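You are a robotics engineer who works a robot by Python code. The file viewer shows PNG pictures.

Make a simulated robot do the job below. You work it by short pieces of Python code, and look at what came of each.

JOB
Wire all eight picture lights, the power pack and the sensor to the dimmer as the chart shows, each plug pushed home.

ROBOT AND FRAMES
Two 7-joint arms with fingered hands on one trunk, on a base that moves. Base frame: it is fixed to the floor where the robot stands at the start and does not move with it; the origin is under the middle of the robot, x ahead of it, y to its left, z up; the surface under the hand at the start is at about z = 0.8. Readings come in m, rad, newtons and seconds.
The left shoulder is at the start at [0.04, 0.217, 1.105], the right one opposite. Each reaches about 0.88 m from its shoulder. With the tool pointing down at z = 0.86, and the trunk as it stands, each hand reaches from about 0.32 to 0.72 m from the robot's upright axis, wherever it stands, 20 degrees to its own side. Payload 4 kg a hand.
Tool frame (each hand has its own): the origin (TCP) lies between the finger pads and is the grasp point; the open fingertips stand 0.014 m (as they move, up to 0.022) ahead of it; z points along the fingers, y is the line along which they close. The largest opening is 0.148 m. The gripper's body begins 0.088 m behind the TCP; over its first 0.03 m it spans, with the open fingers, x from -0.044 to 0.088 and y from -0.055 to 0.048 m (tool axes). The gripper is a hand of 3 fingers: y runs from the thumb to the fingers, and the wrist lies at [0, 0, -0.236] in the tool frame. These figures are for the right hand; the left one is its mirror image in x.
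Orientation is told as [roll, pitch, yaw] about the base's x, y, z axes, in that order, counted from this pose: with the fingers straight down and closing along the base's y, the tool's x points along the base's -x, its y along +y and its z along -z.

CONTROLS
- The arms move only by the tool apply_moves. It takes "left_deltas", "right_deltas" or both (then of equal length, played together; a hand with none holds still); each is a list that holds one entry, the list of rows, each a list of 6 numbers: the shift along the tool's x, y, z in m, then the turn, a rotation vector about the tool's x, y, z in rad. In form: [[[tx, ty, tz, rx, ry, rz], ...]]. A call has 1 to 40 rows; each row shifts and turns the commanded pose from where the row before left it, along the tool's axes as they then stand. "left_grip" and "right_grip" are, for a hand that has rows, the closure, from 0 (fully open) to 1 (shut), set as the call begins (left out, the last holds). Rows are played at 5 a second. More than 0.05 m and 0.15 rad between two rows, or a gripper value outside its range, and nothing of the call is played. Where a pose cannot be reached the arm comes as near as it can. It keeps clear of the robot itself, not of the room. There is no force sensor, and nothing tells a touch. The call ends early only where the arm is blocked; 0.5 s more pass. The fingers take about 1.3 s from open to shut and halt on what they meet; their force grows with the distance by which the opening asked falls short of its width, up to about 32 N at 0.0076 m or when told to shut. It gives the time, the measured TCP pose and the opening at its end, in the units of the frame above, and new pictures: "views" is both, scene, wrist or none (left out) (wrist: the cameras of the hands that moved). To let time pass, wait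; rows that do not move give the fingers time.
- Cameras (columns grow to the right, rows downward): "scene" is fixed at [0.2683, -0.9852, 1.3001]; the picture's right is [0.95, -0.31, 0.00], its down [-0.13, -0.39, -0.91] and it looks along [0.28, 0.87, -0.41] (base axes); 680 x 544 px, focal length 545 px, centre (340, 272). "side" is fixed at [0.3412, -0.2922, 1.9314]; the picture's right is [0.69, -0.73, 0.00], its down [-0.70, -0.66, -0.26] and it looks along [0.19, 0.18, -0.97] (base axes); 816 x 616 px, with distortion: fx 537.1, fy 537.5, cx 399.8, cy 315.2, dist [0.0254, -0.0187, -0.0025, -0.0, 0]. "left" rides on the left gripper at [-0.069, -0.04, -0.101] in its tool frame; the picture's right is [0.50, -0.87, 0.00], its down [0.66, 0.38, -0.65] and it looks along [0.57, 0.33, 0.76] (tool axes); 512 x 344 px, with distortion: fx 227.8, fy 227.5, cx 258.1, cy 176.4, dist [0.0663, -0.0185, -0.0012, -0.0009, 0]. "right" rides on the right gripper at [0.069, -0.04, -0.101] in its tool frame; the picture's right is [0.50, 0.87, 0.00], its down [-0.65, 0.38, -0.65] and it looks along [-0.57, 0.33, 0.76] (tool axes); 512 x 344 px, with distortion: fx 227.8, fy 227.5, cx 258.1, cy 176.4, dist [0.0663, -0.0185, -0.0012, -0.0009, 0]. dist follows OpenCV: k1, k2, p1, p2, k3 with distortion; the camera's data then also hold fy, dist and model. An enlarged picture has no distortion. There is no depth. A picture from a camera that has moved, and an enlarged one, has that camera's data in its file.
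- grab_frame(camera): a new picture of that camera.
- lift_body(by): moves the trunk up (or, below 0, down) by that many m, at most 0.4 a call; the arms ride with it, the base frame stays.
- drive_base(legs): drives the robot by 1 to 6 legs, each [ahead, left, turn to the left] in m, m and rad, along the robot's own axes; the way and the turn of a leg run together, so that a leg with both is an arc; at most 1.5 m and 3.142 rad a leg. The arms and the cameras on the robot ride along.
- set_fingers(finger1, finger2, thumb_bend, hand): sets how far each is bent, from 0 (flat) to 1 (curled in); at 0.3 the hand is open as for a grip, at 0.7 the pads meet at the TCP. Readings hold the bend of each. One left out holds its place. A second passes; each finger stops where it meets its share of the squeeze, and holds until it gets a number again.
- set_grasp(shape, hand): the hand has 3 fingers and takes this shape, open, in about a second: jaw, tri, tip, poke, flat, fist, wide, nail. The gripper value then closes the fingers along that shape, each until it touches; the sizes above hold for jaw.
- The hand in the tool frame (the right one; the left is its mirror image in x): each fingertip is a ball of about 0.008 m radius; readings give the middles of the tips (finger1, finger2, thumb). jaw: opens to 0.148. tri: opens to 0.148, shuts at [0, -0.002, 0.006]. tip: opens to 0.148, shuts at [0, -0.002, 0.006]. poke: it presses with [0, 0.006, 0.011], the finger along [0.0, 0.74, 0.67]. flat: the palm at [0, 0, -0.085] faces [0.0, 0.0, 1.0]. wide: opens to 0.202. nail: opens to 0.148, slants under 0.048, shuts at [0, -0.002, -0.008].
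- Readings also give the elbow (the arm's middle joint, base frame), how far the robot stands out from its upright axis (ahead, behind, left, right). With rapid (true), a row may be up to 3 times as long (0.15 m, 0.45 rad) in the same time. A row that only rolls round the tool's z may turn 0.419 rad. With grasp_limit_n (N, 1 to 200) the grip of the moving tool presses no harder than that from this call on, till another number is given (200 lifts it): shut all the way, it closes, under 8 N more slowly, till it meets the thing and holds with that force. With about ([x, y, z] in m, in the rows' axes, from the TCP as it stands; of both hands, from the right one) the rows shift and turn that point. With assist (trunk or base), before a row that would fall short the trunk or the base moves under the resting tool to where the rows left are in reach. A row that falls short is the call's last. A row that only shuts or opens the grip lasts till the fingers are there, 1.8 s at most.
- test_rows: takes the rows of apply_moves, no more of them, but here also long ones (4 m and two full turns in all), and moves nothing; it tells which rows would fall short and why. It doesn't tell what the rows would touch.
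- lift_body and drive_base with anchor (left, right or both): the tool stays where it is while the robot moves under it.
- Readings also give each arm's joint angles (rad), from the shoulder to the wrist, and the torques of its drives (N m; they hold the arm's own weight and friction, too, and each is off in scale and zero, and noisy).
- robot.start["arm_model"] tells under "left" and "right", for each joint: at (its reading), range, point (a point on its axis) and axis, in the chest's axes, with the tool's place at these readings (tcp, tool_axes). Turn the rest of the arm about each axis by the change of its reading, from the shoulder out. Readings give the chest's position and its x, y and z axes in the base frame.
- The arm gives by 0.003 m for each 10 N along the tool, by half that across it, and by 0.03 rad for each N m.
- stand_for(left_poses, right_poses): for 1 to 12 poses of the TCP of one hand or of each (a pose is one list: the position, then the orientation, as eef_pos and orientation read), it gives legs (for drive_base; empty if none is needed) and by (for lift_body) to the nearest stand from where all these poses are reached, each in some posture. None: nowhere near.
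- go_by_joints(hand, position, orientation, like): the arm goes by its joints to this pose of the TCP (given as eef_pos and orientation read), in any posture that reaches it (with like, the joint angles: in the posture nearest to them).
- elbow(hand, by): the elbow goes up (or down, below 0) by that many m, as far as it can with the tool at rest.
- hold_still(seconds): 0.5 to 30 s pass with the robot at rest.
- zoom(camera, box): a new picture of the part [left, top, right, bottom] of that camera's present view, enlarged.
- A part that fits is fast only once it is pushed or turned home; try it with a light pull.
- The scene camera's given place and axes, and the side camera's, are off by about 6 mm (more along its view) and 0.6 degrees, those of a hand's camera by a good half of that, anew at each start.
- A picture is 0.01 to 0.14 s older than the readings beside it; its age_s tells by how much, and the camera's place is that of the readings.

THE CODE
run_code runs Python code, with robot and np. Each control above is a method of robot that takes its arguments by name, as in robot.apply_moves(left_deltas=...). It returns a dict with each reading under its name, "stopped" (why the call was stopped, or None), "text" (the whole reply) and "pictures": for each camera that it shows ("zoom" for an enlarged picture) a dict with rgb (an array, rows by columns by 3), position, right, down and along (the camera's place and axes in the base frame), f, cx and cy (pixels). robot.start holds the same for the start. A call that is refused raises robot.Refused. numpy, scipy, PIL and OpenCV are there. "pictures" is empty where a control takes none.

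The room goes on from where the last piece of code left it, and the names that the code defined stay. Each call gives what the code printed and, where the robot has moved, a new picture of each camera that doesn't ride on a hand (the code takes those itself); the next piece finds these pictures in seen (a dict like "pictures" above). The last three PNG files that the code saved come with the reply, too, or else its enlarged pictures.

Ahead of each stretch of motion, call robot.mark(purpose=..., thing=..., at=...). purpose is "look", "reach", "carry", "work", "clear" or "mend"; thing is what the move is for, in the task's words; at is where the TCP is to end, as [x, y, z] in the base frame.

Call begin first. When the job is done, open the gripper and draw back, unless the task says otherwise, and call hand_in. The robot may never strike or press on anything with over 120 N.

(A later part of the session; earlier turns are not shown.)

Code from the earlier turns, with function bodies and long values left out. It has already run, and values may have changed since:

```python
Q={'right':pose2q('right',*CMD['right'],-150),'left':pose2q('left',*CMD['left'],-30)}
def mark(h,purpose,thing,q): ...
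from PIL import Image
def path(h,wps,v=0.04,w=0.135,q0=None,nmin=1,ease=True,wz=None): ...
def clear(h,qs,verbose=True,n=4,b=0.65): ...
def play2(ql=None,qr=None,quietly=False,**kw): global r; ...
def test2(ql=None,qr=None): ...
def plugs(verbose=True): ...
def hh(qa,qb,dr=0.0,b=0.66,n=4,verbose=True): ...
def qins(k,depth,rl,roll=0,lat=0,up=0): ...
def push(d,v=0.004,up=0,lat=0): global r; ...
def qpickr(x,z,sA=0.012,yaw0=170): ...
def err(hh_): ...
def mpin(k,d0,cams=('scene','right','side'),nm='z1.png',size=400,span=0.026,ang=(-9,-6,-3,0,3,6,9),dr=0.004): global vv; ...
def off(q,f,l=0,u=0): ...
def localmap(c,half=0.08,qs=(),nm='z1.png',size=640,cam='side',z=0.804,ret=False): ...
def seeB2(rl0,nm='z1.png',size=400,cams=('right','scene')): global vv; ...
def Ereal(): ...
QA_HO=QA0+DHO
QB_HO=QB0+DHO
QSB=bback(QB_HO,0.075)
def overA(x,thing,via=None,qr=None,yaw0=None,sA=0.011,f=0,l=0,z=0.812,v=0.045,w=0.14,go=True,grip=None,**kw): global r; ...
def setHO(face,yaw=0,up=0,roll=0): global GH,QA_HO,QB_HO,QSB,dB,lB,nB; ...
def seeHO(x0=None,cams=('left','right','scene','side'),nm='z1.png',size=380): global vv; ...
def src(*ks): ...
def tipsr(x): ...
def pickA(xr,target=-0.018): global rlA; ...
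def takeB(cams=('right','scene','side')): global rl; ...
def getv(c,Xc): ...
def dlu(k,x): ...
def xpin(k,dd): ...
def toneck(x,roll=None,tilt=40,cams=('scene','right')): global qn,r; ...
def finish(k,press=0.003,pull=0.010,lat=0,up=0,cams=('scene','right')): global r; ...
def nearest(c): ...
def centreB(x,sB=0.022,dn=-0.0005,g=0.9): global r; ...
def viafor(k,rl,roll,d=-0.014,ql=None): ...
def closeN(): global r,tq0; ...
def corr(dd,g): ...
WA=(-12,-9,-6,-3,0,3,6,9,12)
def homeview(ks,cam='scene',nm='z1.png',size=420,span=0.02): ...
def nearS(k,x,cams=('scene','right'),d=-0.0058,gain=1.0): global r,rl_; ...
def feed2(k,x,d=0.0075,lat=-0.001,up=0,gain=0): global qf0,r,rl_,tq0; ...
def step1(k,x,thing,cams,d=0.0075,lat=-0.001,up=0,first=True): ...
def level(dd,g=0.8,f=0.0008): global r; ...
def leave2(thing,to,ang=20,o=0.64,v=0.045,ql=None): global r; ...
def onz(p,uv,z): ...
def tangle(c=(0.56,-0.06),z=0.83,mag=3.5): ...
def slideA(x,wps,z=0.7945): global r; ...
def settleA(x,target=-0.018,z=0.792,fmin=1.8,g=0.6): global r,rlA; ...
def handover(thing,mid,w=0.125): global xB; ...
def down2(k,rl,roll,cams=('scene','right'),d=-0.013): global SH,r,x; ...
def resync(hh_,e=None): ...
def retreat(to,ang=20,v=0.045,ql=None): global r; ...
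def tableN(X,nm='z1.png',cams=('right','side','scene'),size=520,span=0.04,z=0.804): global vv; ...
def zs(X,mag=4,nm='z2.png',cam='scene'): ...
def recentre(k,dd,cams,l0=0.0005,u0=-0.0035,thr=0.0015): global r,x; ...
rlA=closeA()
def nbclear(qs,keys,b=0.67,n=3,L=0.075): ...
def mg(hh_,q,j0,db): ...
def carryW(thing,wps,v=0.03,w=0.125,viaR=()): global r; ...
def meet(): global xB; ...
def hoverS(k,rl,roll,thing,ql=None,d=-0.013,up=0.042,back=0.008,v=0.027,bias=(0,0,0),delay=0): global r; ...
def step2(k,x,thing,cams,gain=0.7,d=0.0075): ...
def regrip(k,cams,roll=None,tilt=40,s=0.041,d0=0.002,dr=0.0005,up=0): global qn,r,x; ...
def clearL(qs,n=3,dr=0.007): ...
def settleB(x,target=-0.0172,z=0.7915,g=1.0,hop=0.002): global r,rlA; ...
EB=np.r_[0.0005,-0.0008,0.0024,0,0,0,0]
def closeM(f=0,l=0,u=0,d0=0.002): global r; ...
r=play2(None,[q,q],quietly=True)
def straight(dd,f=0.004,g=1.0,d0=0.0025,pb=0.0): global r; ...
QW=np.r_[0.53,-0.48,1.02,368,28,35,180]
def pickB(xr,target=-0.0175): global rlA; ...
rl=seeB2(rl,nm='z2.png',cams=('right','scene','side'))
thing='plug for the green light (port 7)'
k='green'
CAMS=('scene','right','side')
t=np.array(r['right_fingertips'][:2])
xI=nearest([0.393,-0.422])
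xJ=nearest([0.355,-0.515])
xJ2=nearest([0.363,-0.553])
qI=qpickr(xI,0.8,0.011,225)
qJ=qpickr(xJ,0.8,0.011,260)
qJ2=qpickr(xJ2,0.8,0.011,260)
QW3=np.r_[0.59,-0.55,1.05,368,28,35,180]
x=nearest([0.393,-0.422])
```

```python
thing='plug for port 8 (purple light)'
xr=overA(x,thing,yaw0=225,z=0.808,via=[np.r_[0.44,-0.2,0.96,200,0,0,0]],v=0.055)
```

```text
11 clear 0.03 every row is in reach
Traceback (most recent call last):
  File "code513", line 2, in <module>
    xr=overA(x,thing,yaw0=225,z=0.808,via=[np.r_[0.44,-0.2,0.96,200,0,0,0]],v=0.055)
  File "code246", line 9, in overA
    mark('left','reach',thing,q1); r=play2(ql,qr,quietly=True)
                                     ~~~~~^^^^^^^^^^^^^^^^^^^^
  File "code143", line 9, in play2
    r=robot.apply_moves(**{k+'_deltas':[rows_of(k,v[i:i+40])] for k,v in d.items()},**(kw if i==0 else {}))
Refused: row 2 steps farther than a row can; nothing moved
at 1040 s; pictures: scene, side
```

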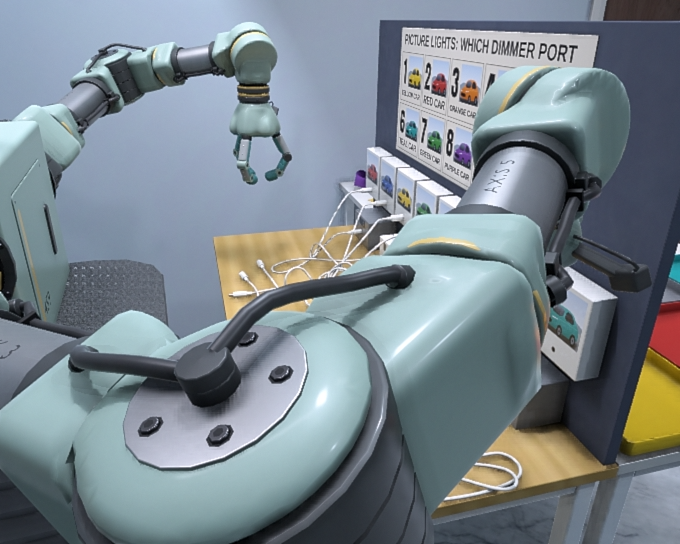

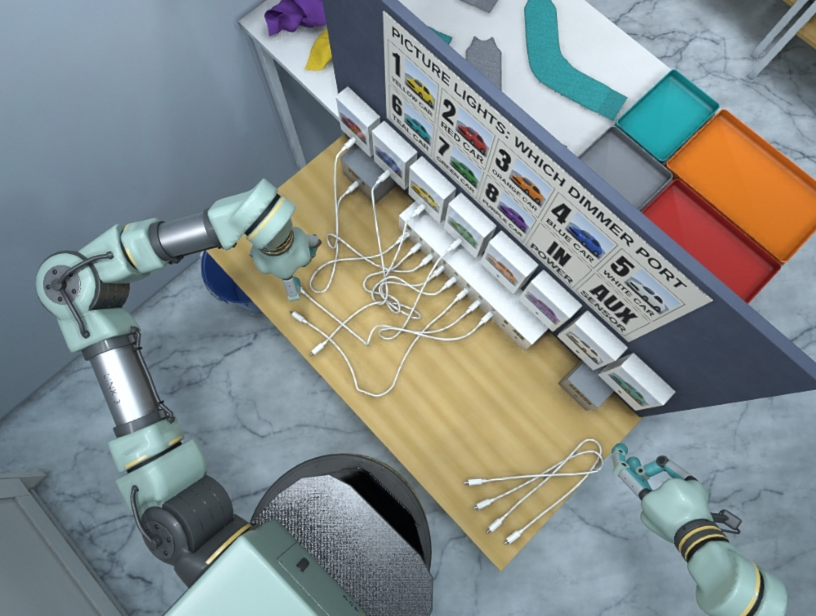

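```python
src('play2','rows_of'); print(Q['left'], r['left_eef_pos'], err('left'))
```

```text
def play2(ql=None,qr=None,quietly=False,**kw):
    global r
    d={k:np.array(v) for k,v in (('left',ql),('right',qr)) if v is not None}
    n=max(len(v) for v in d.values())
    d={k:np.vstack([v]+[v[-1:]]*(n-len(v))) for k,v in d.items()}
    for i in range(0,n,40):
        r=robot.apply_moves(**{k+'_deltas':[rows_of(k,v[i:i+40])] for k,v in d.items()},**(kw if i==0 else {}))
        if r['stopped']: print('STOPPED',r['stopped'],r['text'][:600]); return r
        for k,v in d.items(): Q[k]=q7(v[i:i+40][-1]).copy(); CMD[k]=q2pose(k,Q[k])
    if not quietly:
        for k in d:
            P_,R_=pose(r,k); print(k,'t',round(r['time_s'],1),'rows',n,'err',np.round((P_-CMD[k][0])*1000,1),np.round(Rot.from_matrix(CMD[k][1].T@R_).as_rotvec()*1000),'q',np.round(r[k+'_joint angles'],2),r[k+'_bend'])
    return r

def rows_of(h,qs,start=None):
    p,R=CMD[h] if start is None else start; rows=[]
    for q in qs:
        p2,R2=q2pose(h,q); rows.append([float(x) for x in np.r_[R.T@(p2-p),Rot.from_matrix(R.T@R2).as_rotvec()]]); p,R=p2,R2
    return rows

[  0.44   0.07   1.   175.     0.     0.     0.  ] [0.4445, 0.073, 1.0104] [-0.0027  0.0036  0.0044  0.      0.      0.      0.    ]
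at 1040 s; pictures: none, as the robot has not moved
```

```python
xr=overA(x,thing,yaw0=225,z=0.808,via=[np.r_[0.44,-0.2,0.96,200,0,0,0]],v=0.045)
```

```text
14 clear 0.03 every row is in reach
seen [  0.3936  -0.4211   0.8067 139.4093   0.0023] shift [0.0004 0.0012 0.     0.1885 0.0033]
at 1044 s; pictures: scene, side, z1.png
```

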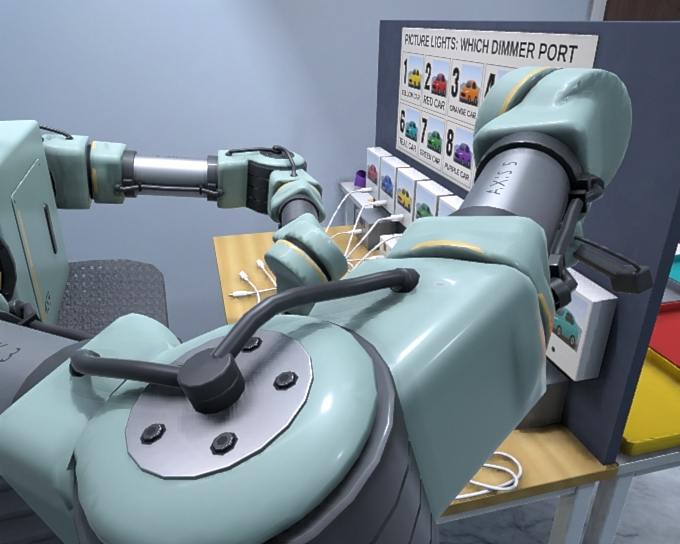

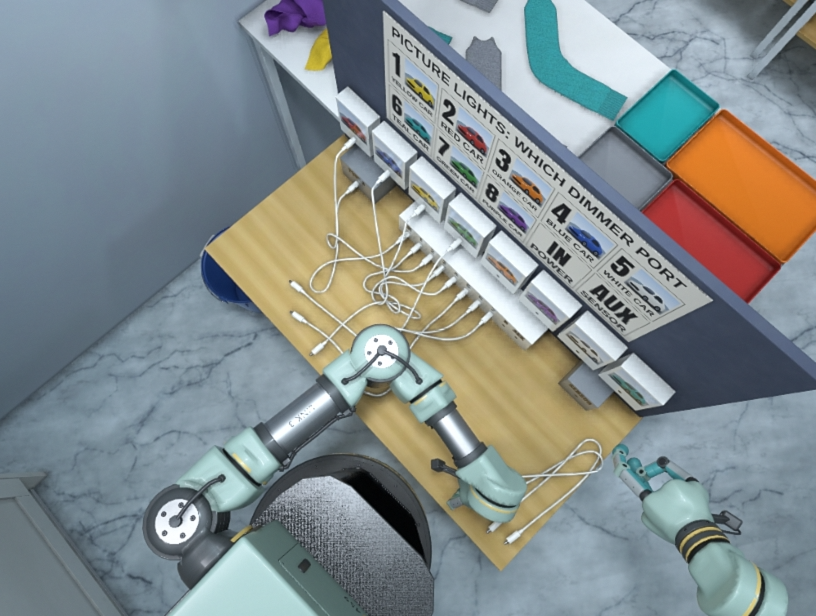

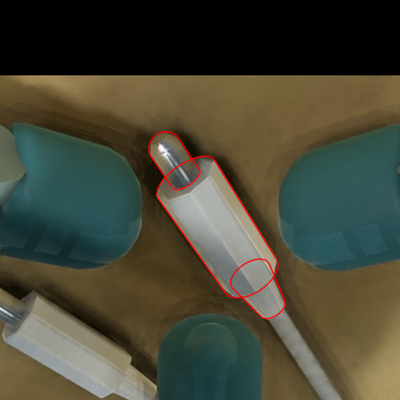

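```python
ok,xr=pickB(xr); print(ok,rlA)
```

```text
z 0.792 F [ 0.2 -1.  -5.5] tcp z 0.799
ball in tool [-17.5  -4.1  -7.5] [-1.    -0.001  0.01 ]
1046.0 [[-0.0132, 0.0084, -0.0074], [0.0139, 0.008, -0.008], [0.0, -0.0171, -0.0081]]
held: score 29 ball [-13.   -1.4  -6. ] yaw 7.7 pitch -2.3 [[-0.0126, 0.0075, -0.0089], [0.0116, 0.0072, -0.0091], [0.0004, -0.0161, -0.009]]
True (array([-0.013 , -0.0014, -0.006 ]), array([-0.9902,  0.1337, -0.0396]))
at 1047 s; pictures: scene, side, z2.png, z1.png
```

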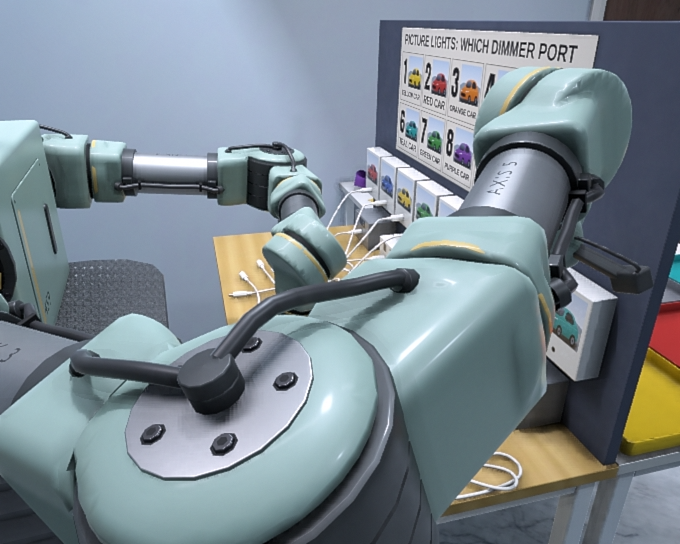

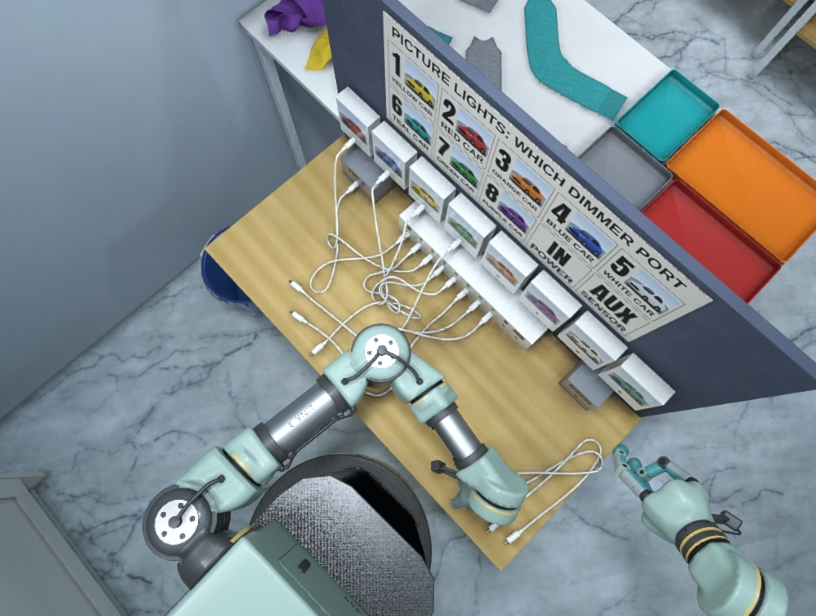

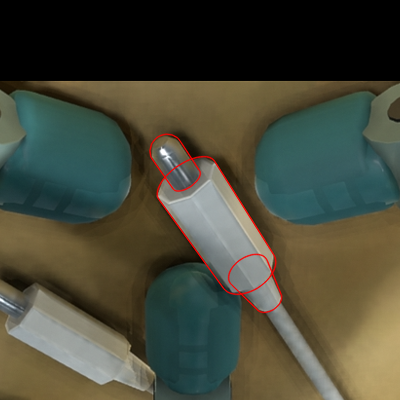

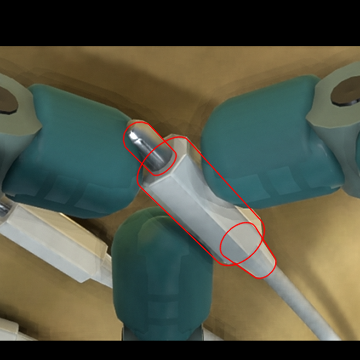

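```python
setHO((0.585,-0.30,0.975),20); print(QA_HO.round(3),QB_HO.round(3),QSB.round(3))
w1=np.r_[0.445,-0.41,0.87,208,-3,0,0]; w2=np.r_[0.53,-0.37,0.925,165,-14,0,0]
mark('left','carry',thing,QA_HO); ql=path('left',[w1,w2],v=0.03,w=0.125); print(len(ql),clearL(ql),hh(ql,[Q['right']]*len(ql),b=0.635,verbose=False))
t=test2(np.vstack([ql,path('left',[QA_HO],q0=w2,v=0.03,w=0.125)]),None); print(t[:200])
if 'every row' in t:
    r=play2(ql,None,quietly=True); print(r['left_fingertips'])
    z=robot.zoom(camera='side',box=[400,340,660,580])['pictures']['zoom']; Image.fromarray(z['rgb']).save('z1.png')
```

```text
[  0.577  -0.304   0.956 110.    -45.      0.      0.   ] [  0.569  -0.308   0.972 380.     40.     54.    180.   ] [  0.528  -0.364   1.    380.     40.     54.    180.   ]
clearL [('th1', 'lights', 118), ('cam', 'lights', 129), ('th2', 'lights', 129)]
11 0.11831418279769408 0.03
every row is in reach
[[-0.0126, 0.0075, -0.0089], [0.0116, 0.0072, -0.0091], [-0.0001, -0.0163, -0.0079]]
at 1050 s; pictures: scene, side, z1.png
```

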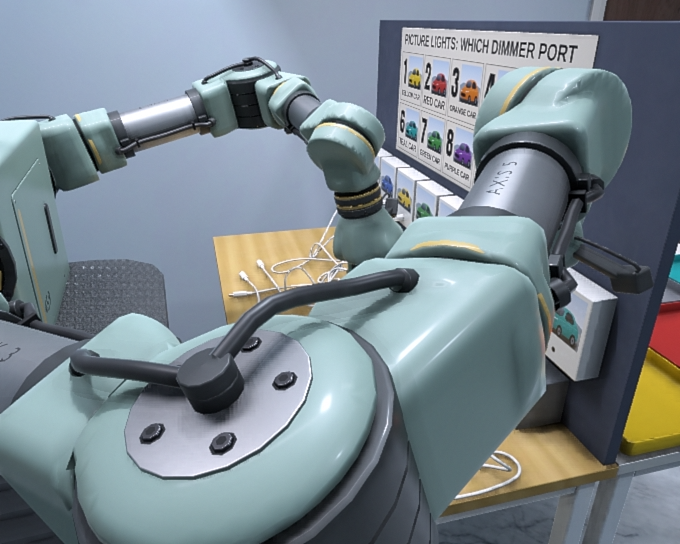

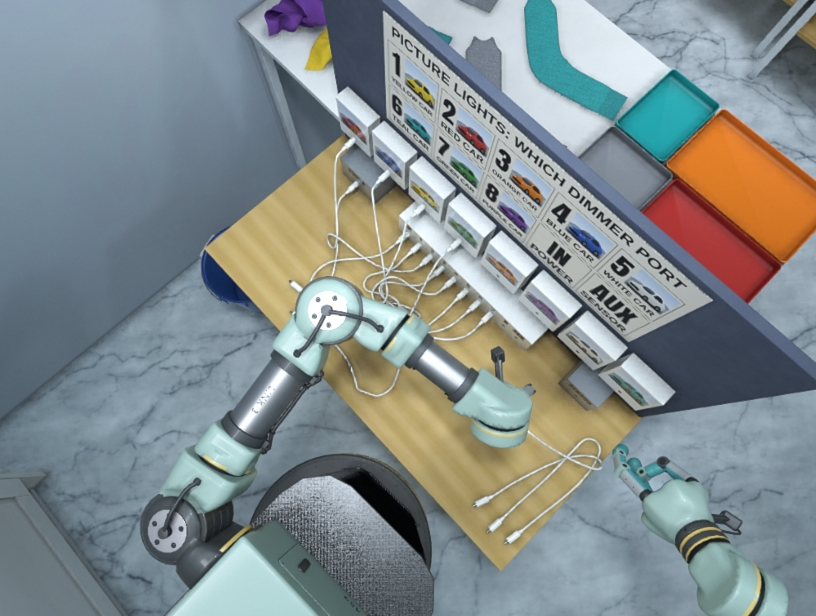

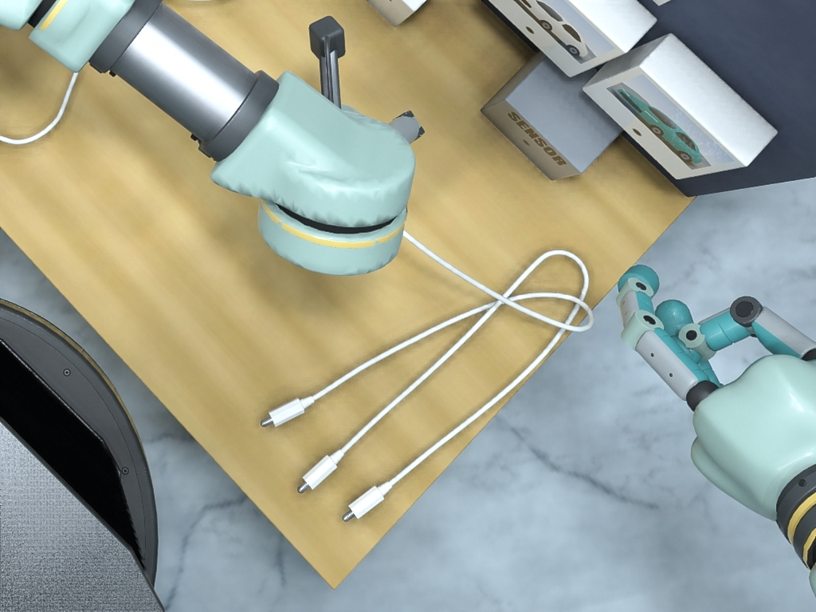

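```python
ok=carryW(thing,[])
if ok:
    xB=seeHO(cams=('left','right','side'),nm='z2.png')
    z=robot.zoom(camera='scene',box=[240,330,560,544])['pictures']['zoom']; Image.fromarray(z['rgb']).save('z1.png')
```

```text
10 clear 0.026 every row is in reach
1053.1 [[-0.0109, 0.0063, -0.009], [0.0116, 0.0072, -0.0091], [-0.0002, -0.0165, -0.0095]]
plug [ 0.5886 -0.2938  0.9736 30.0359 -1.3627] score 97 in left [-13.7  -2.2  -7.3] [-0.99  0.1  -0.14]
at 1053 s; pictures: scene, side, z2.png, z1.png
```

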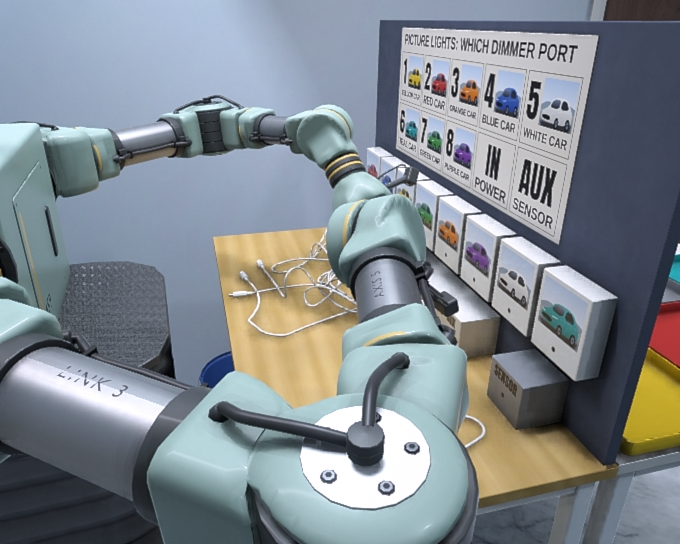

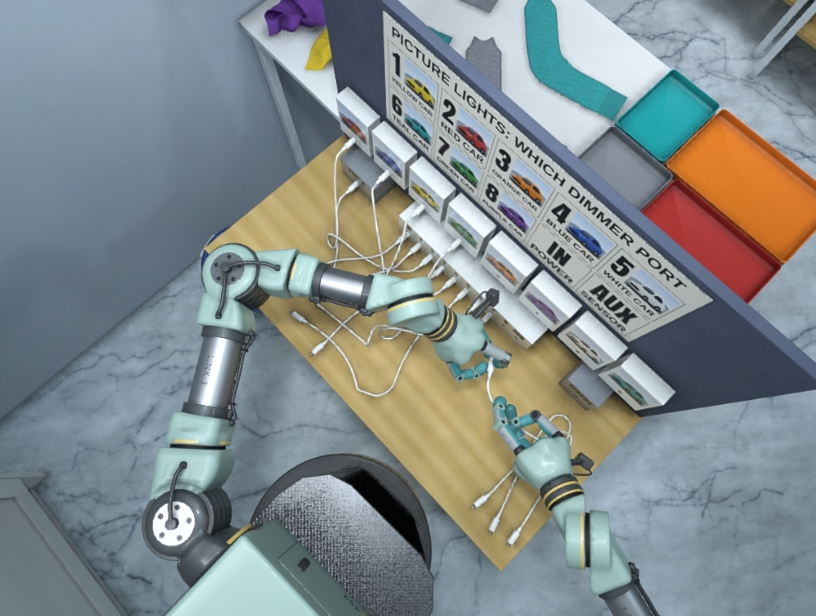

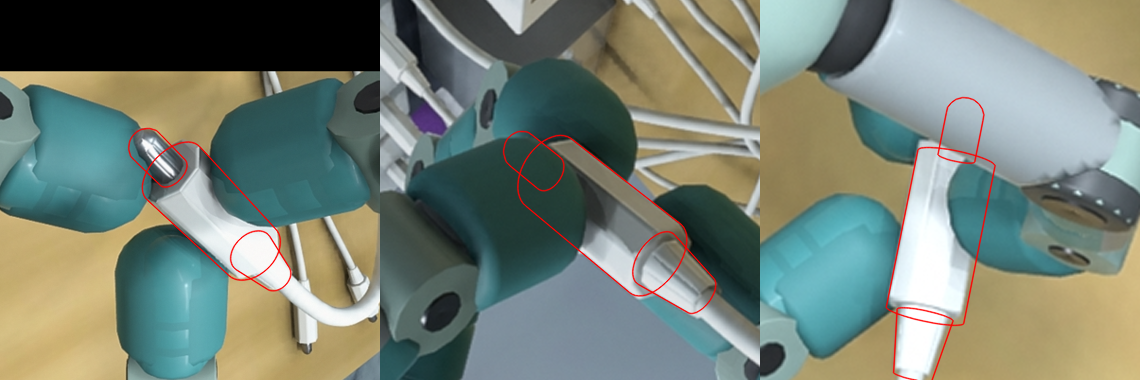

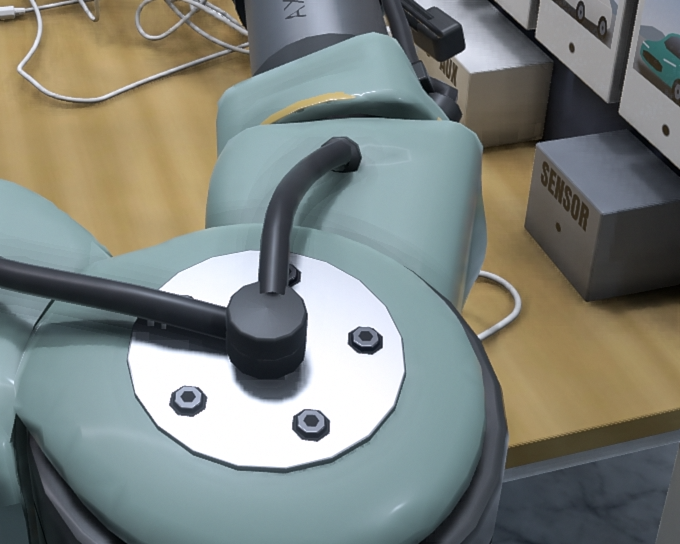

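```python
ok=meet(); print(ok)
z=robot.zoom(camera='side',box=[440,370,640,560])['pictures']['zoom']; Image.fromarray(z['rgb']).save('z3.png')
```

```text
plug [ 0.5885 -0.2939  0.9735 30.067  -1.1259] score 97 in left [-13.6  -2.1  -7.2] [-0.99  0.11 -0.13]
[(('frT', 'fT-1'), np.float64(0.5)), (('fr0', 'fT-1'), np.float64(1.5)), (('frT', 'fT1'), np.float64(4.2)), (('thT', 'fT-1'), np.float64(5.4))]
[  0.563  -0.308   0.972 389.789  47.906  53.6   180.   ] every row is in reach
plug [ 0.5886 -0.293   0.9733 30.1986 -1.6179] score 83 in left [-13.9  -2.5  -7.1] [-0.98  0.1  -0.14]
pinch point: sB, n, lateral mm [19.2 -0.2 -2. ]
True
at 1055 s; pictures: scene, side, z2.png, z1.png, z3.png
```

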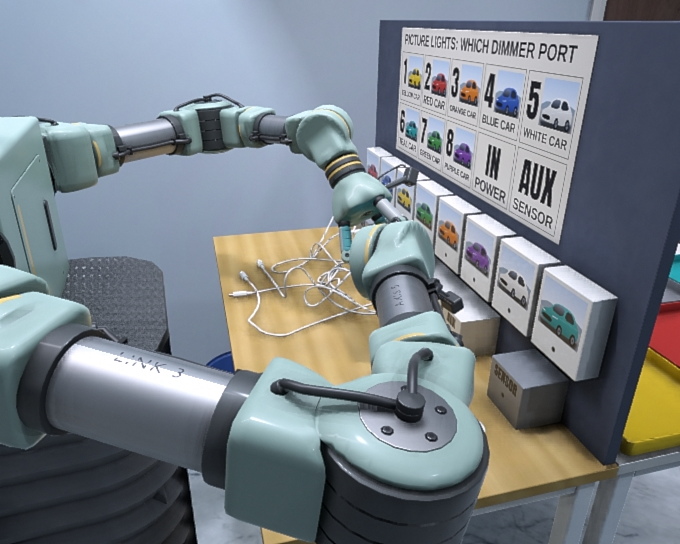

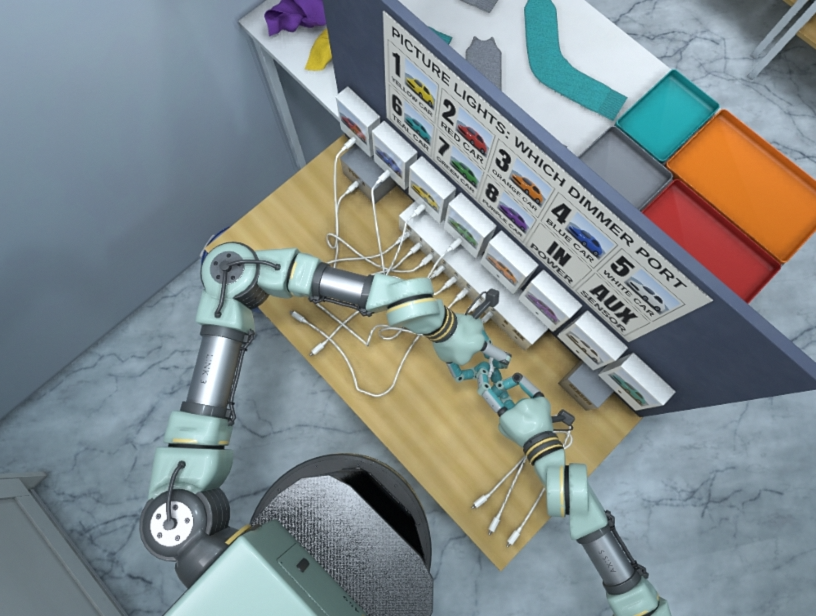

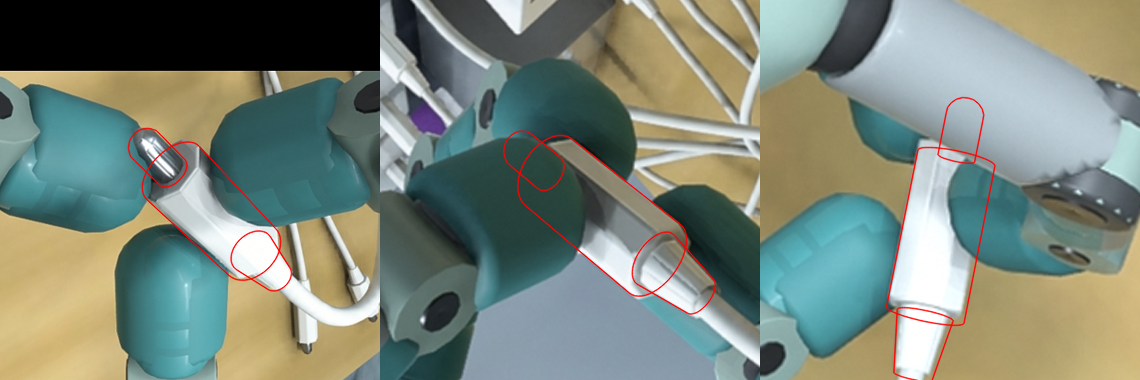

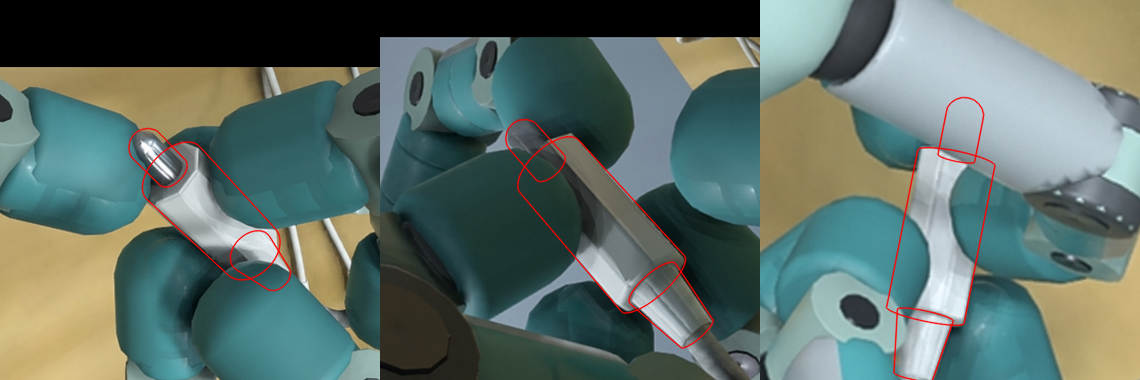

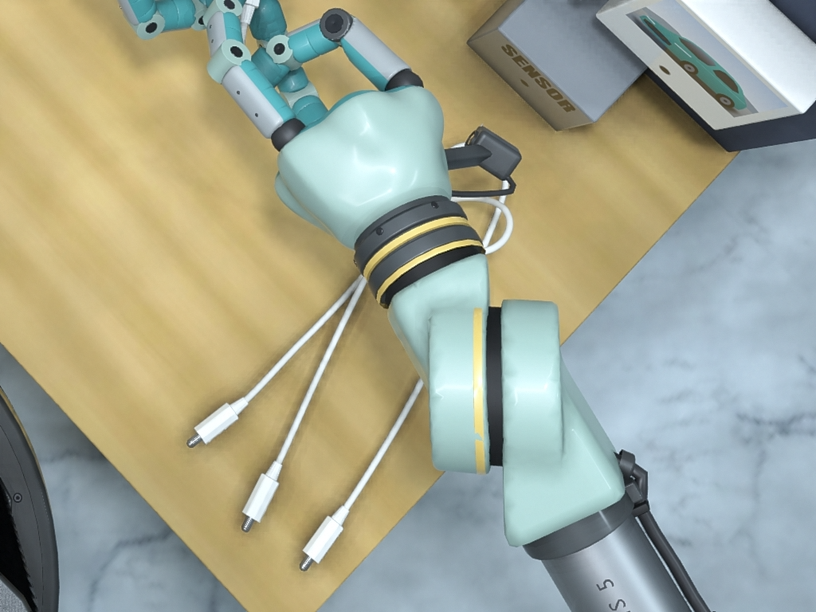

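```python
ok=centreB(xB); print(ok)
if ok: print(takeB(cams=('right','side')))
```

```text
pinch point: sB, n, lateral mm [19.2 -0.2 -2. ]
pinch point: sB, n, lateral mm [22.6 -1.4 -1.1]
True
[0.67, 0.65, 1.0] [[0.0104, 0.0051, 0.0078], [-0.0141, 0.0053, 0.0094]] sep 0.0245
1059.9 [[0.008, 0.0023, 0.006], [-0.0154, 0.0053, 0.0098]]
score 91 51 in pinch [ -2.7 -16.9  26.7] [-0.001 -0.68   0.733] tilt 47.2
s 21.0 n -2.4
True
at 1060 s; pictures: scene, side, z1.png
```

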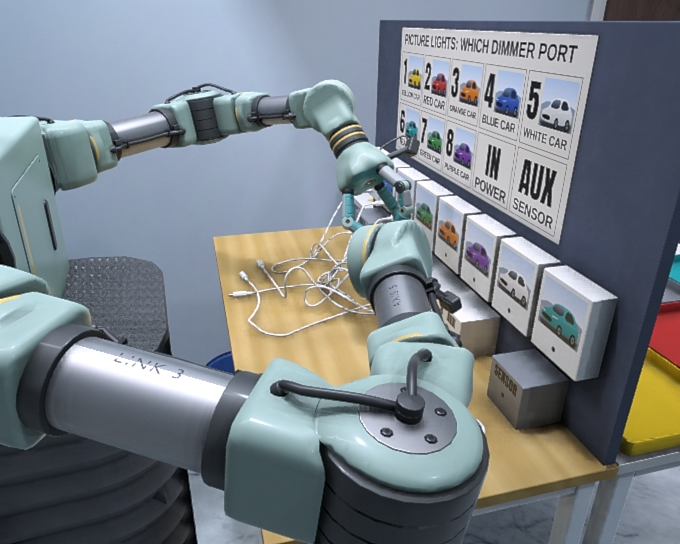

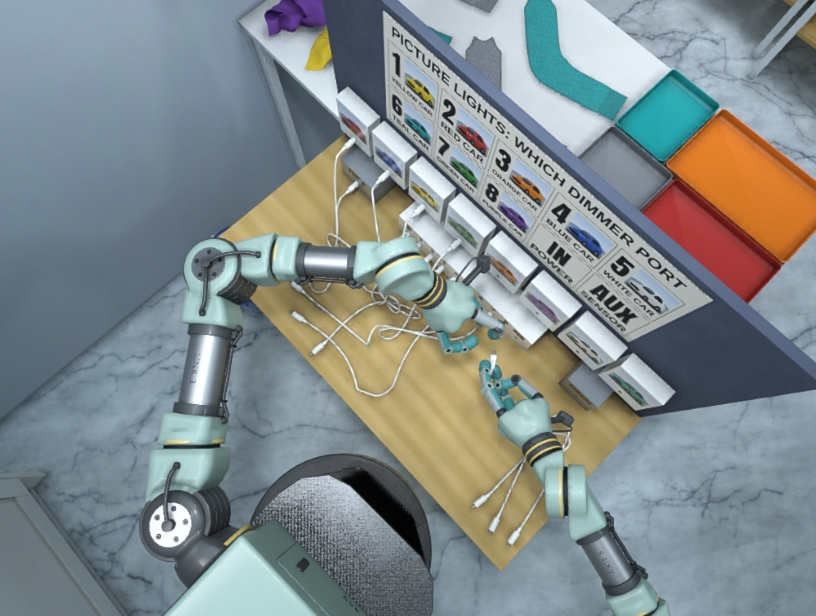

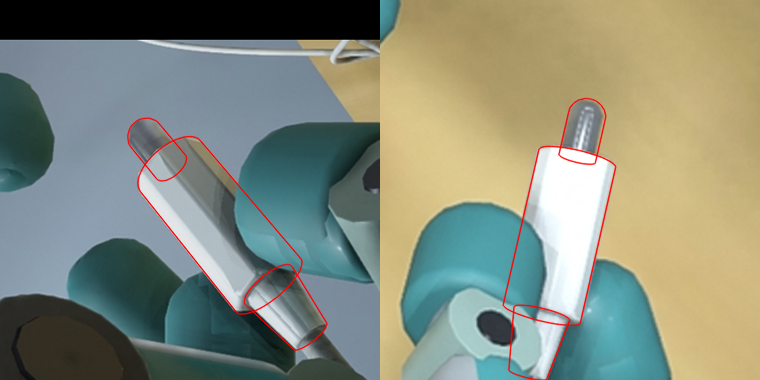

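```python
k='8'; ql=path('left',[np.r_[0.44,-0.06,1.02,180,0,0,0]],v=0.04,w=0.14)
ok=hoverS(k,rl,15,thing,ql=ql,delay=2); print(ok)
if ok: rl=seeB2(rl,nm='z2.png',cams=('right','scene','side'))
```

```text
clear [('f10', 'table', 52), ('f10', 'dimmer', 54)]
12 hands 0.03
1062.9 [[0.008, 0.0023, 0.006], [-0.0154, 0.0053, 0.0098]] [1.731, 0.072, -2.021, 1.714, -2.796, 1.37, 1.782]
True
in pinch [ -3.8 -16.3  27.9] [-0.005 -0.654  0.757] tilt 49.2 axis at tips [-3.7  1.4  7.5]
at 1063 s; pictures: scene, side, z2.png
```

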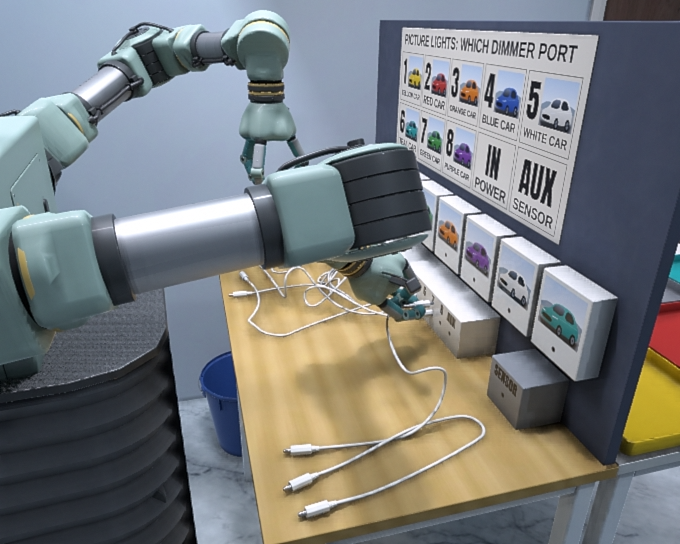

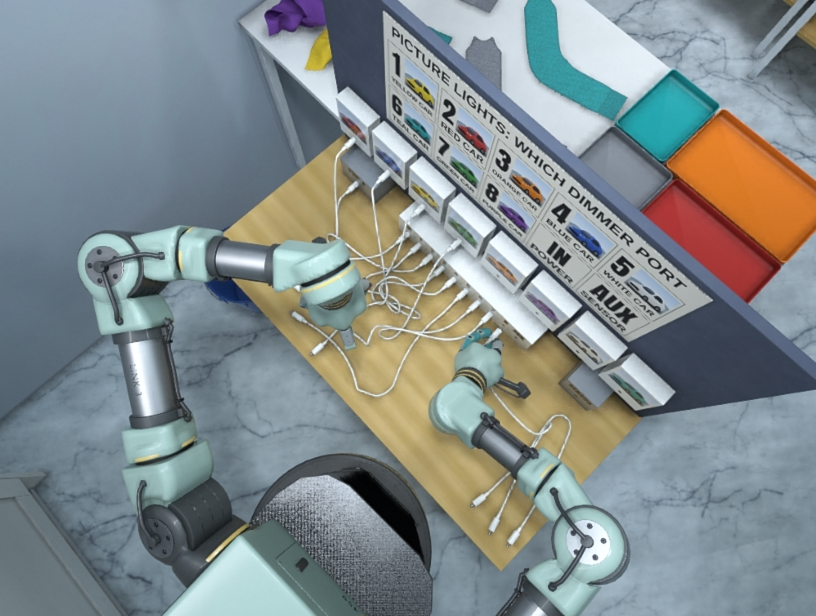

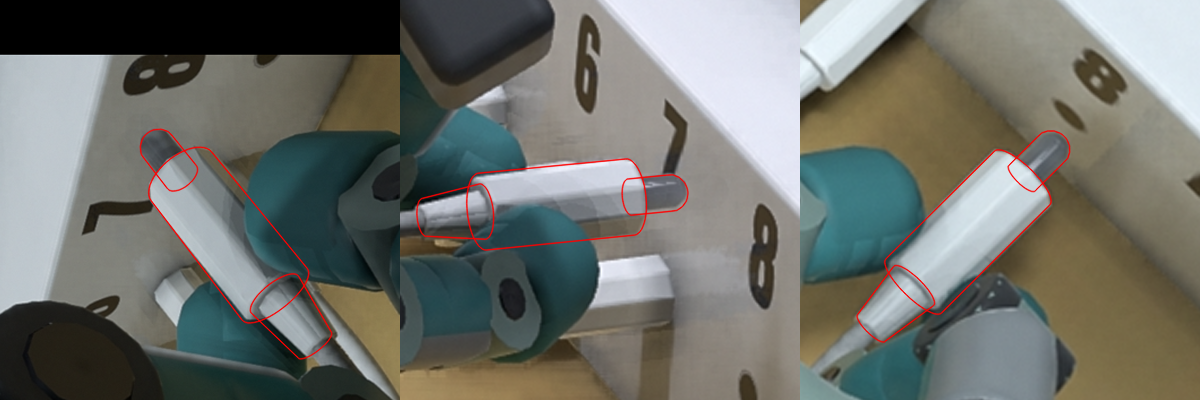

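```python
pre=qins(k,-0.013,rl,15)-EB; t=test2(None,[pre,off(pre,0.022)]); print(pre.round(3),t[:250]); nbclear([pre+EB,off(pre+EB,0.016)],['7'])
if 'every row' in t: x=down2(k,rl,15,cams=CAMS)
```

```text
[  0.639  -0.266   0.824 356.679  49.096  15.    180.   ] every row is in reach
neigh [(('f21', '7'), -2), (('f20', '7'), -1), (('fT-1', '7'), 13)]
[[0.0073, 0.0017, 0.0063], [-0.0154, 0.0053, 0.0098]]
scene shift [ 0.1 -0.1 -0.1] ; right shift [ 1.3 -1.2 -0.6] ; side shift [-0.1 -0.2 -0.1] ; ball (depth,left,up) [-11.8  -1.7   0. ] yaw err 1.2 pitch -0.2
at 1066 s; pictures: scene, side, z1.png
```

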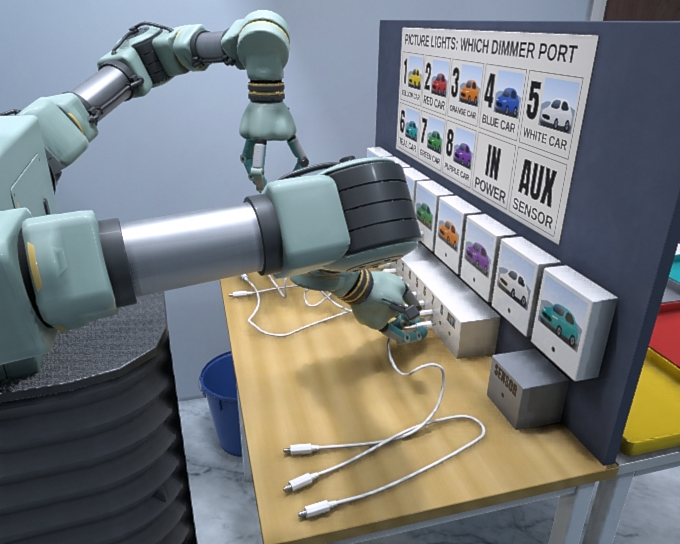

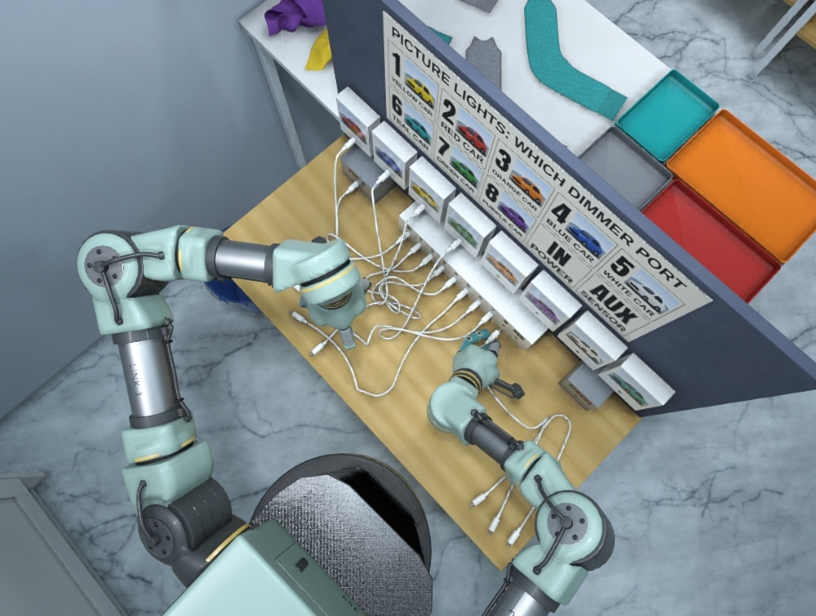

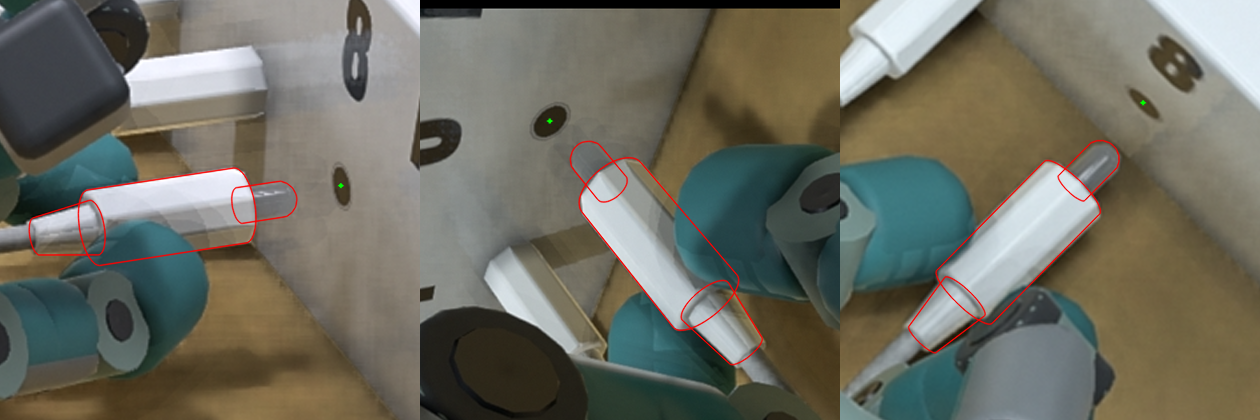

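```python
x,dd=step2(k,x,thing,CAMS,d=0.007); print(dd)
```

```text
scene shift [ 0.1 -0.1 -0.2] ; right shift [ 1.4 -1.2 -0.5] ; side shift [ 0.  -0.2 -0. ] ; ball (depth,left,up) [-6.5 -0.1  0.3] yaw err -0.5 pitch -0.8
[1.681, 0.0, -2.133, 1.618, -2.857, 1.318, 1.92]
[[0.0069, 0.003, 0.0062], [-0.016, 0.0078, 0.0102]] F [ 7.8 -0.1 -1.2]
depth 2.0 mm (home 6.8) yaw err -2.2 pitch -2.8
(np.float64(0.0020335887628909997), np.float64(-2.1670180475917613), np.float64(-2.8110743794780793))
at 1068 s; pictures: scene, side, z2.png, z1.png
```

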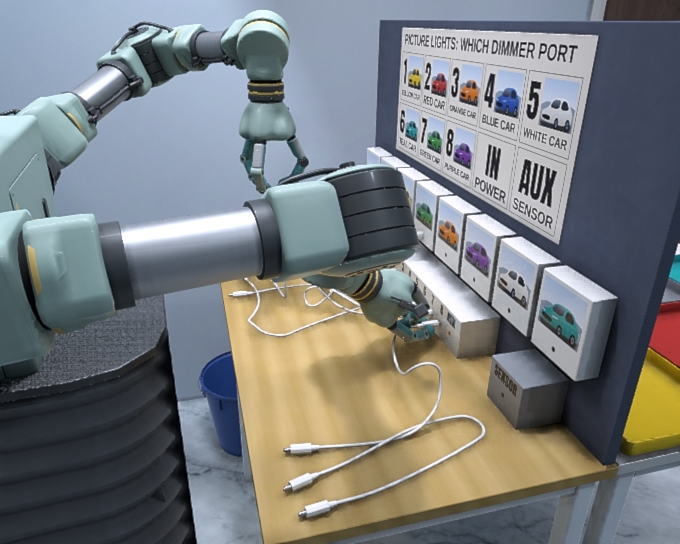

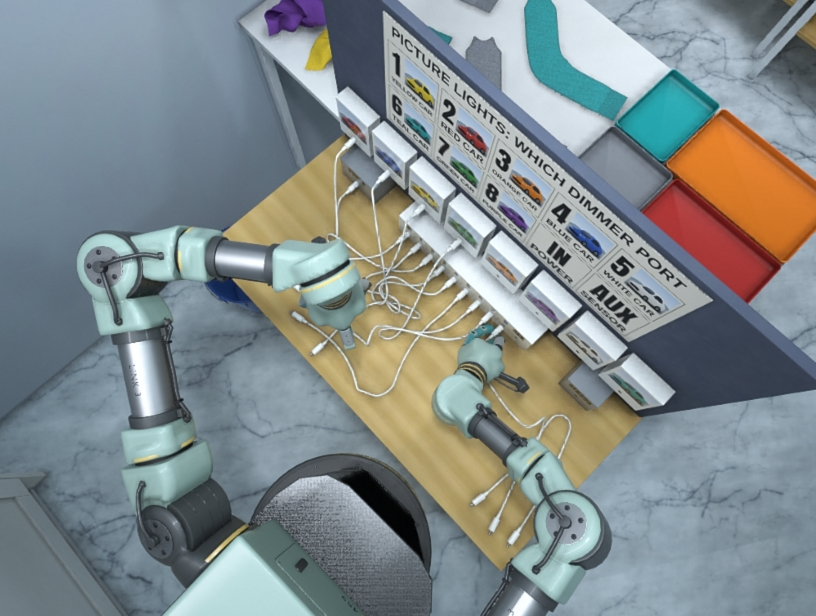

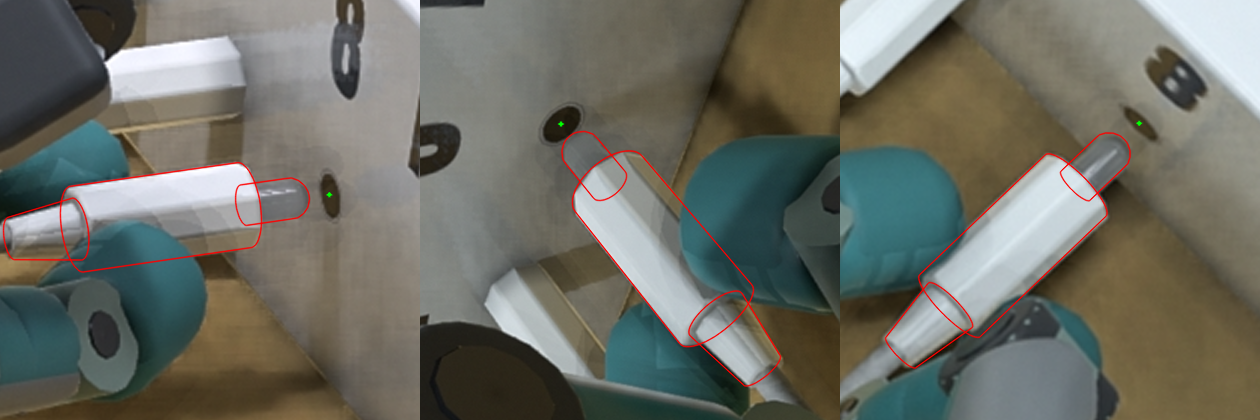

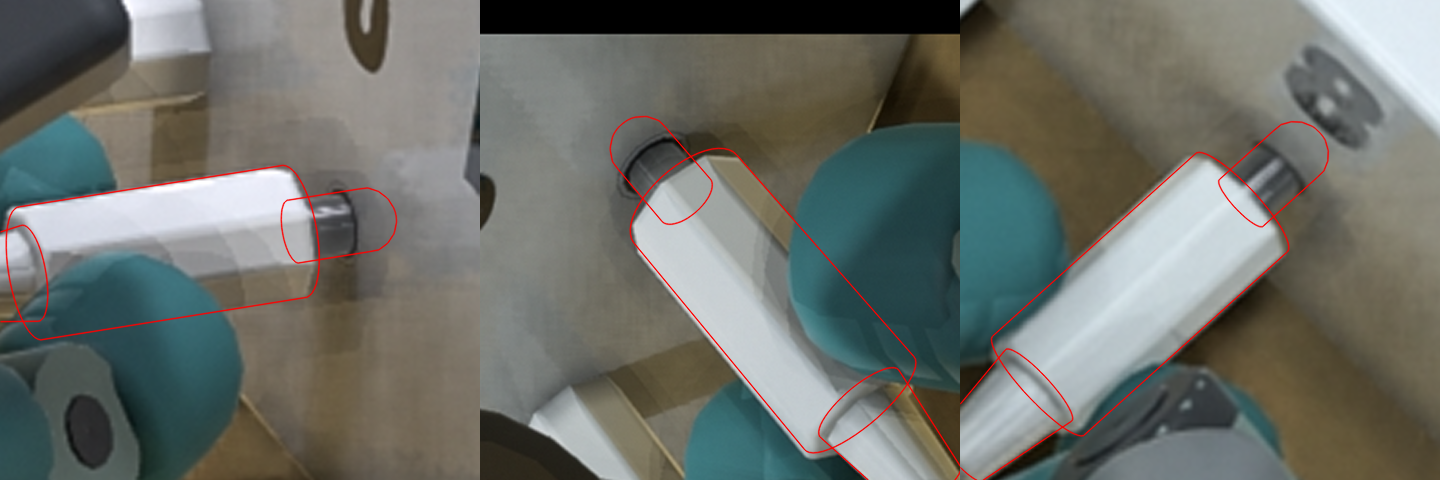

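```python
dd=regrip(k,CAMS,roll=15,tilt=38,s=0.0402,up=0.0026); print(dd)
```

```text
depth 2.1 mm (home 6.8) yaw err 1.0 pitch -4.0
clear [('f10', 'table', 16), ('thumbk', 'dimmer', 18)]
depth 2.0 mm (home 6.8) yaw err 0.3 pitch -3.1
tips in plug frame (s from face, left, up) [[38.9, -17.5, -5.9], [38.2, 18.1, 4.3], [78.1, -5.8, 24.7]]
err [ 2.7 -4.   4.2]
(np.float64(0.00195696752679607), np.float64(0.31265853655100617), np.float64(-3.0944812974325666))
at 1071 s; pictures: scene, side, z2.png, z1.png
```

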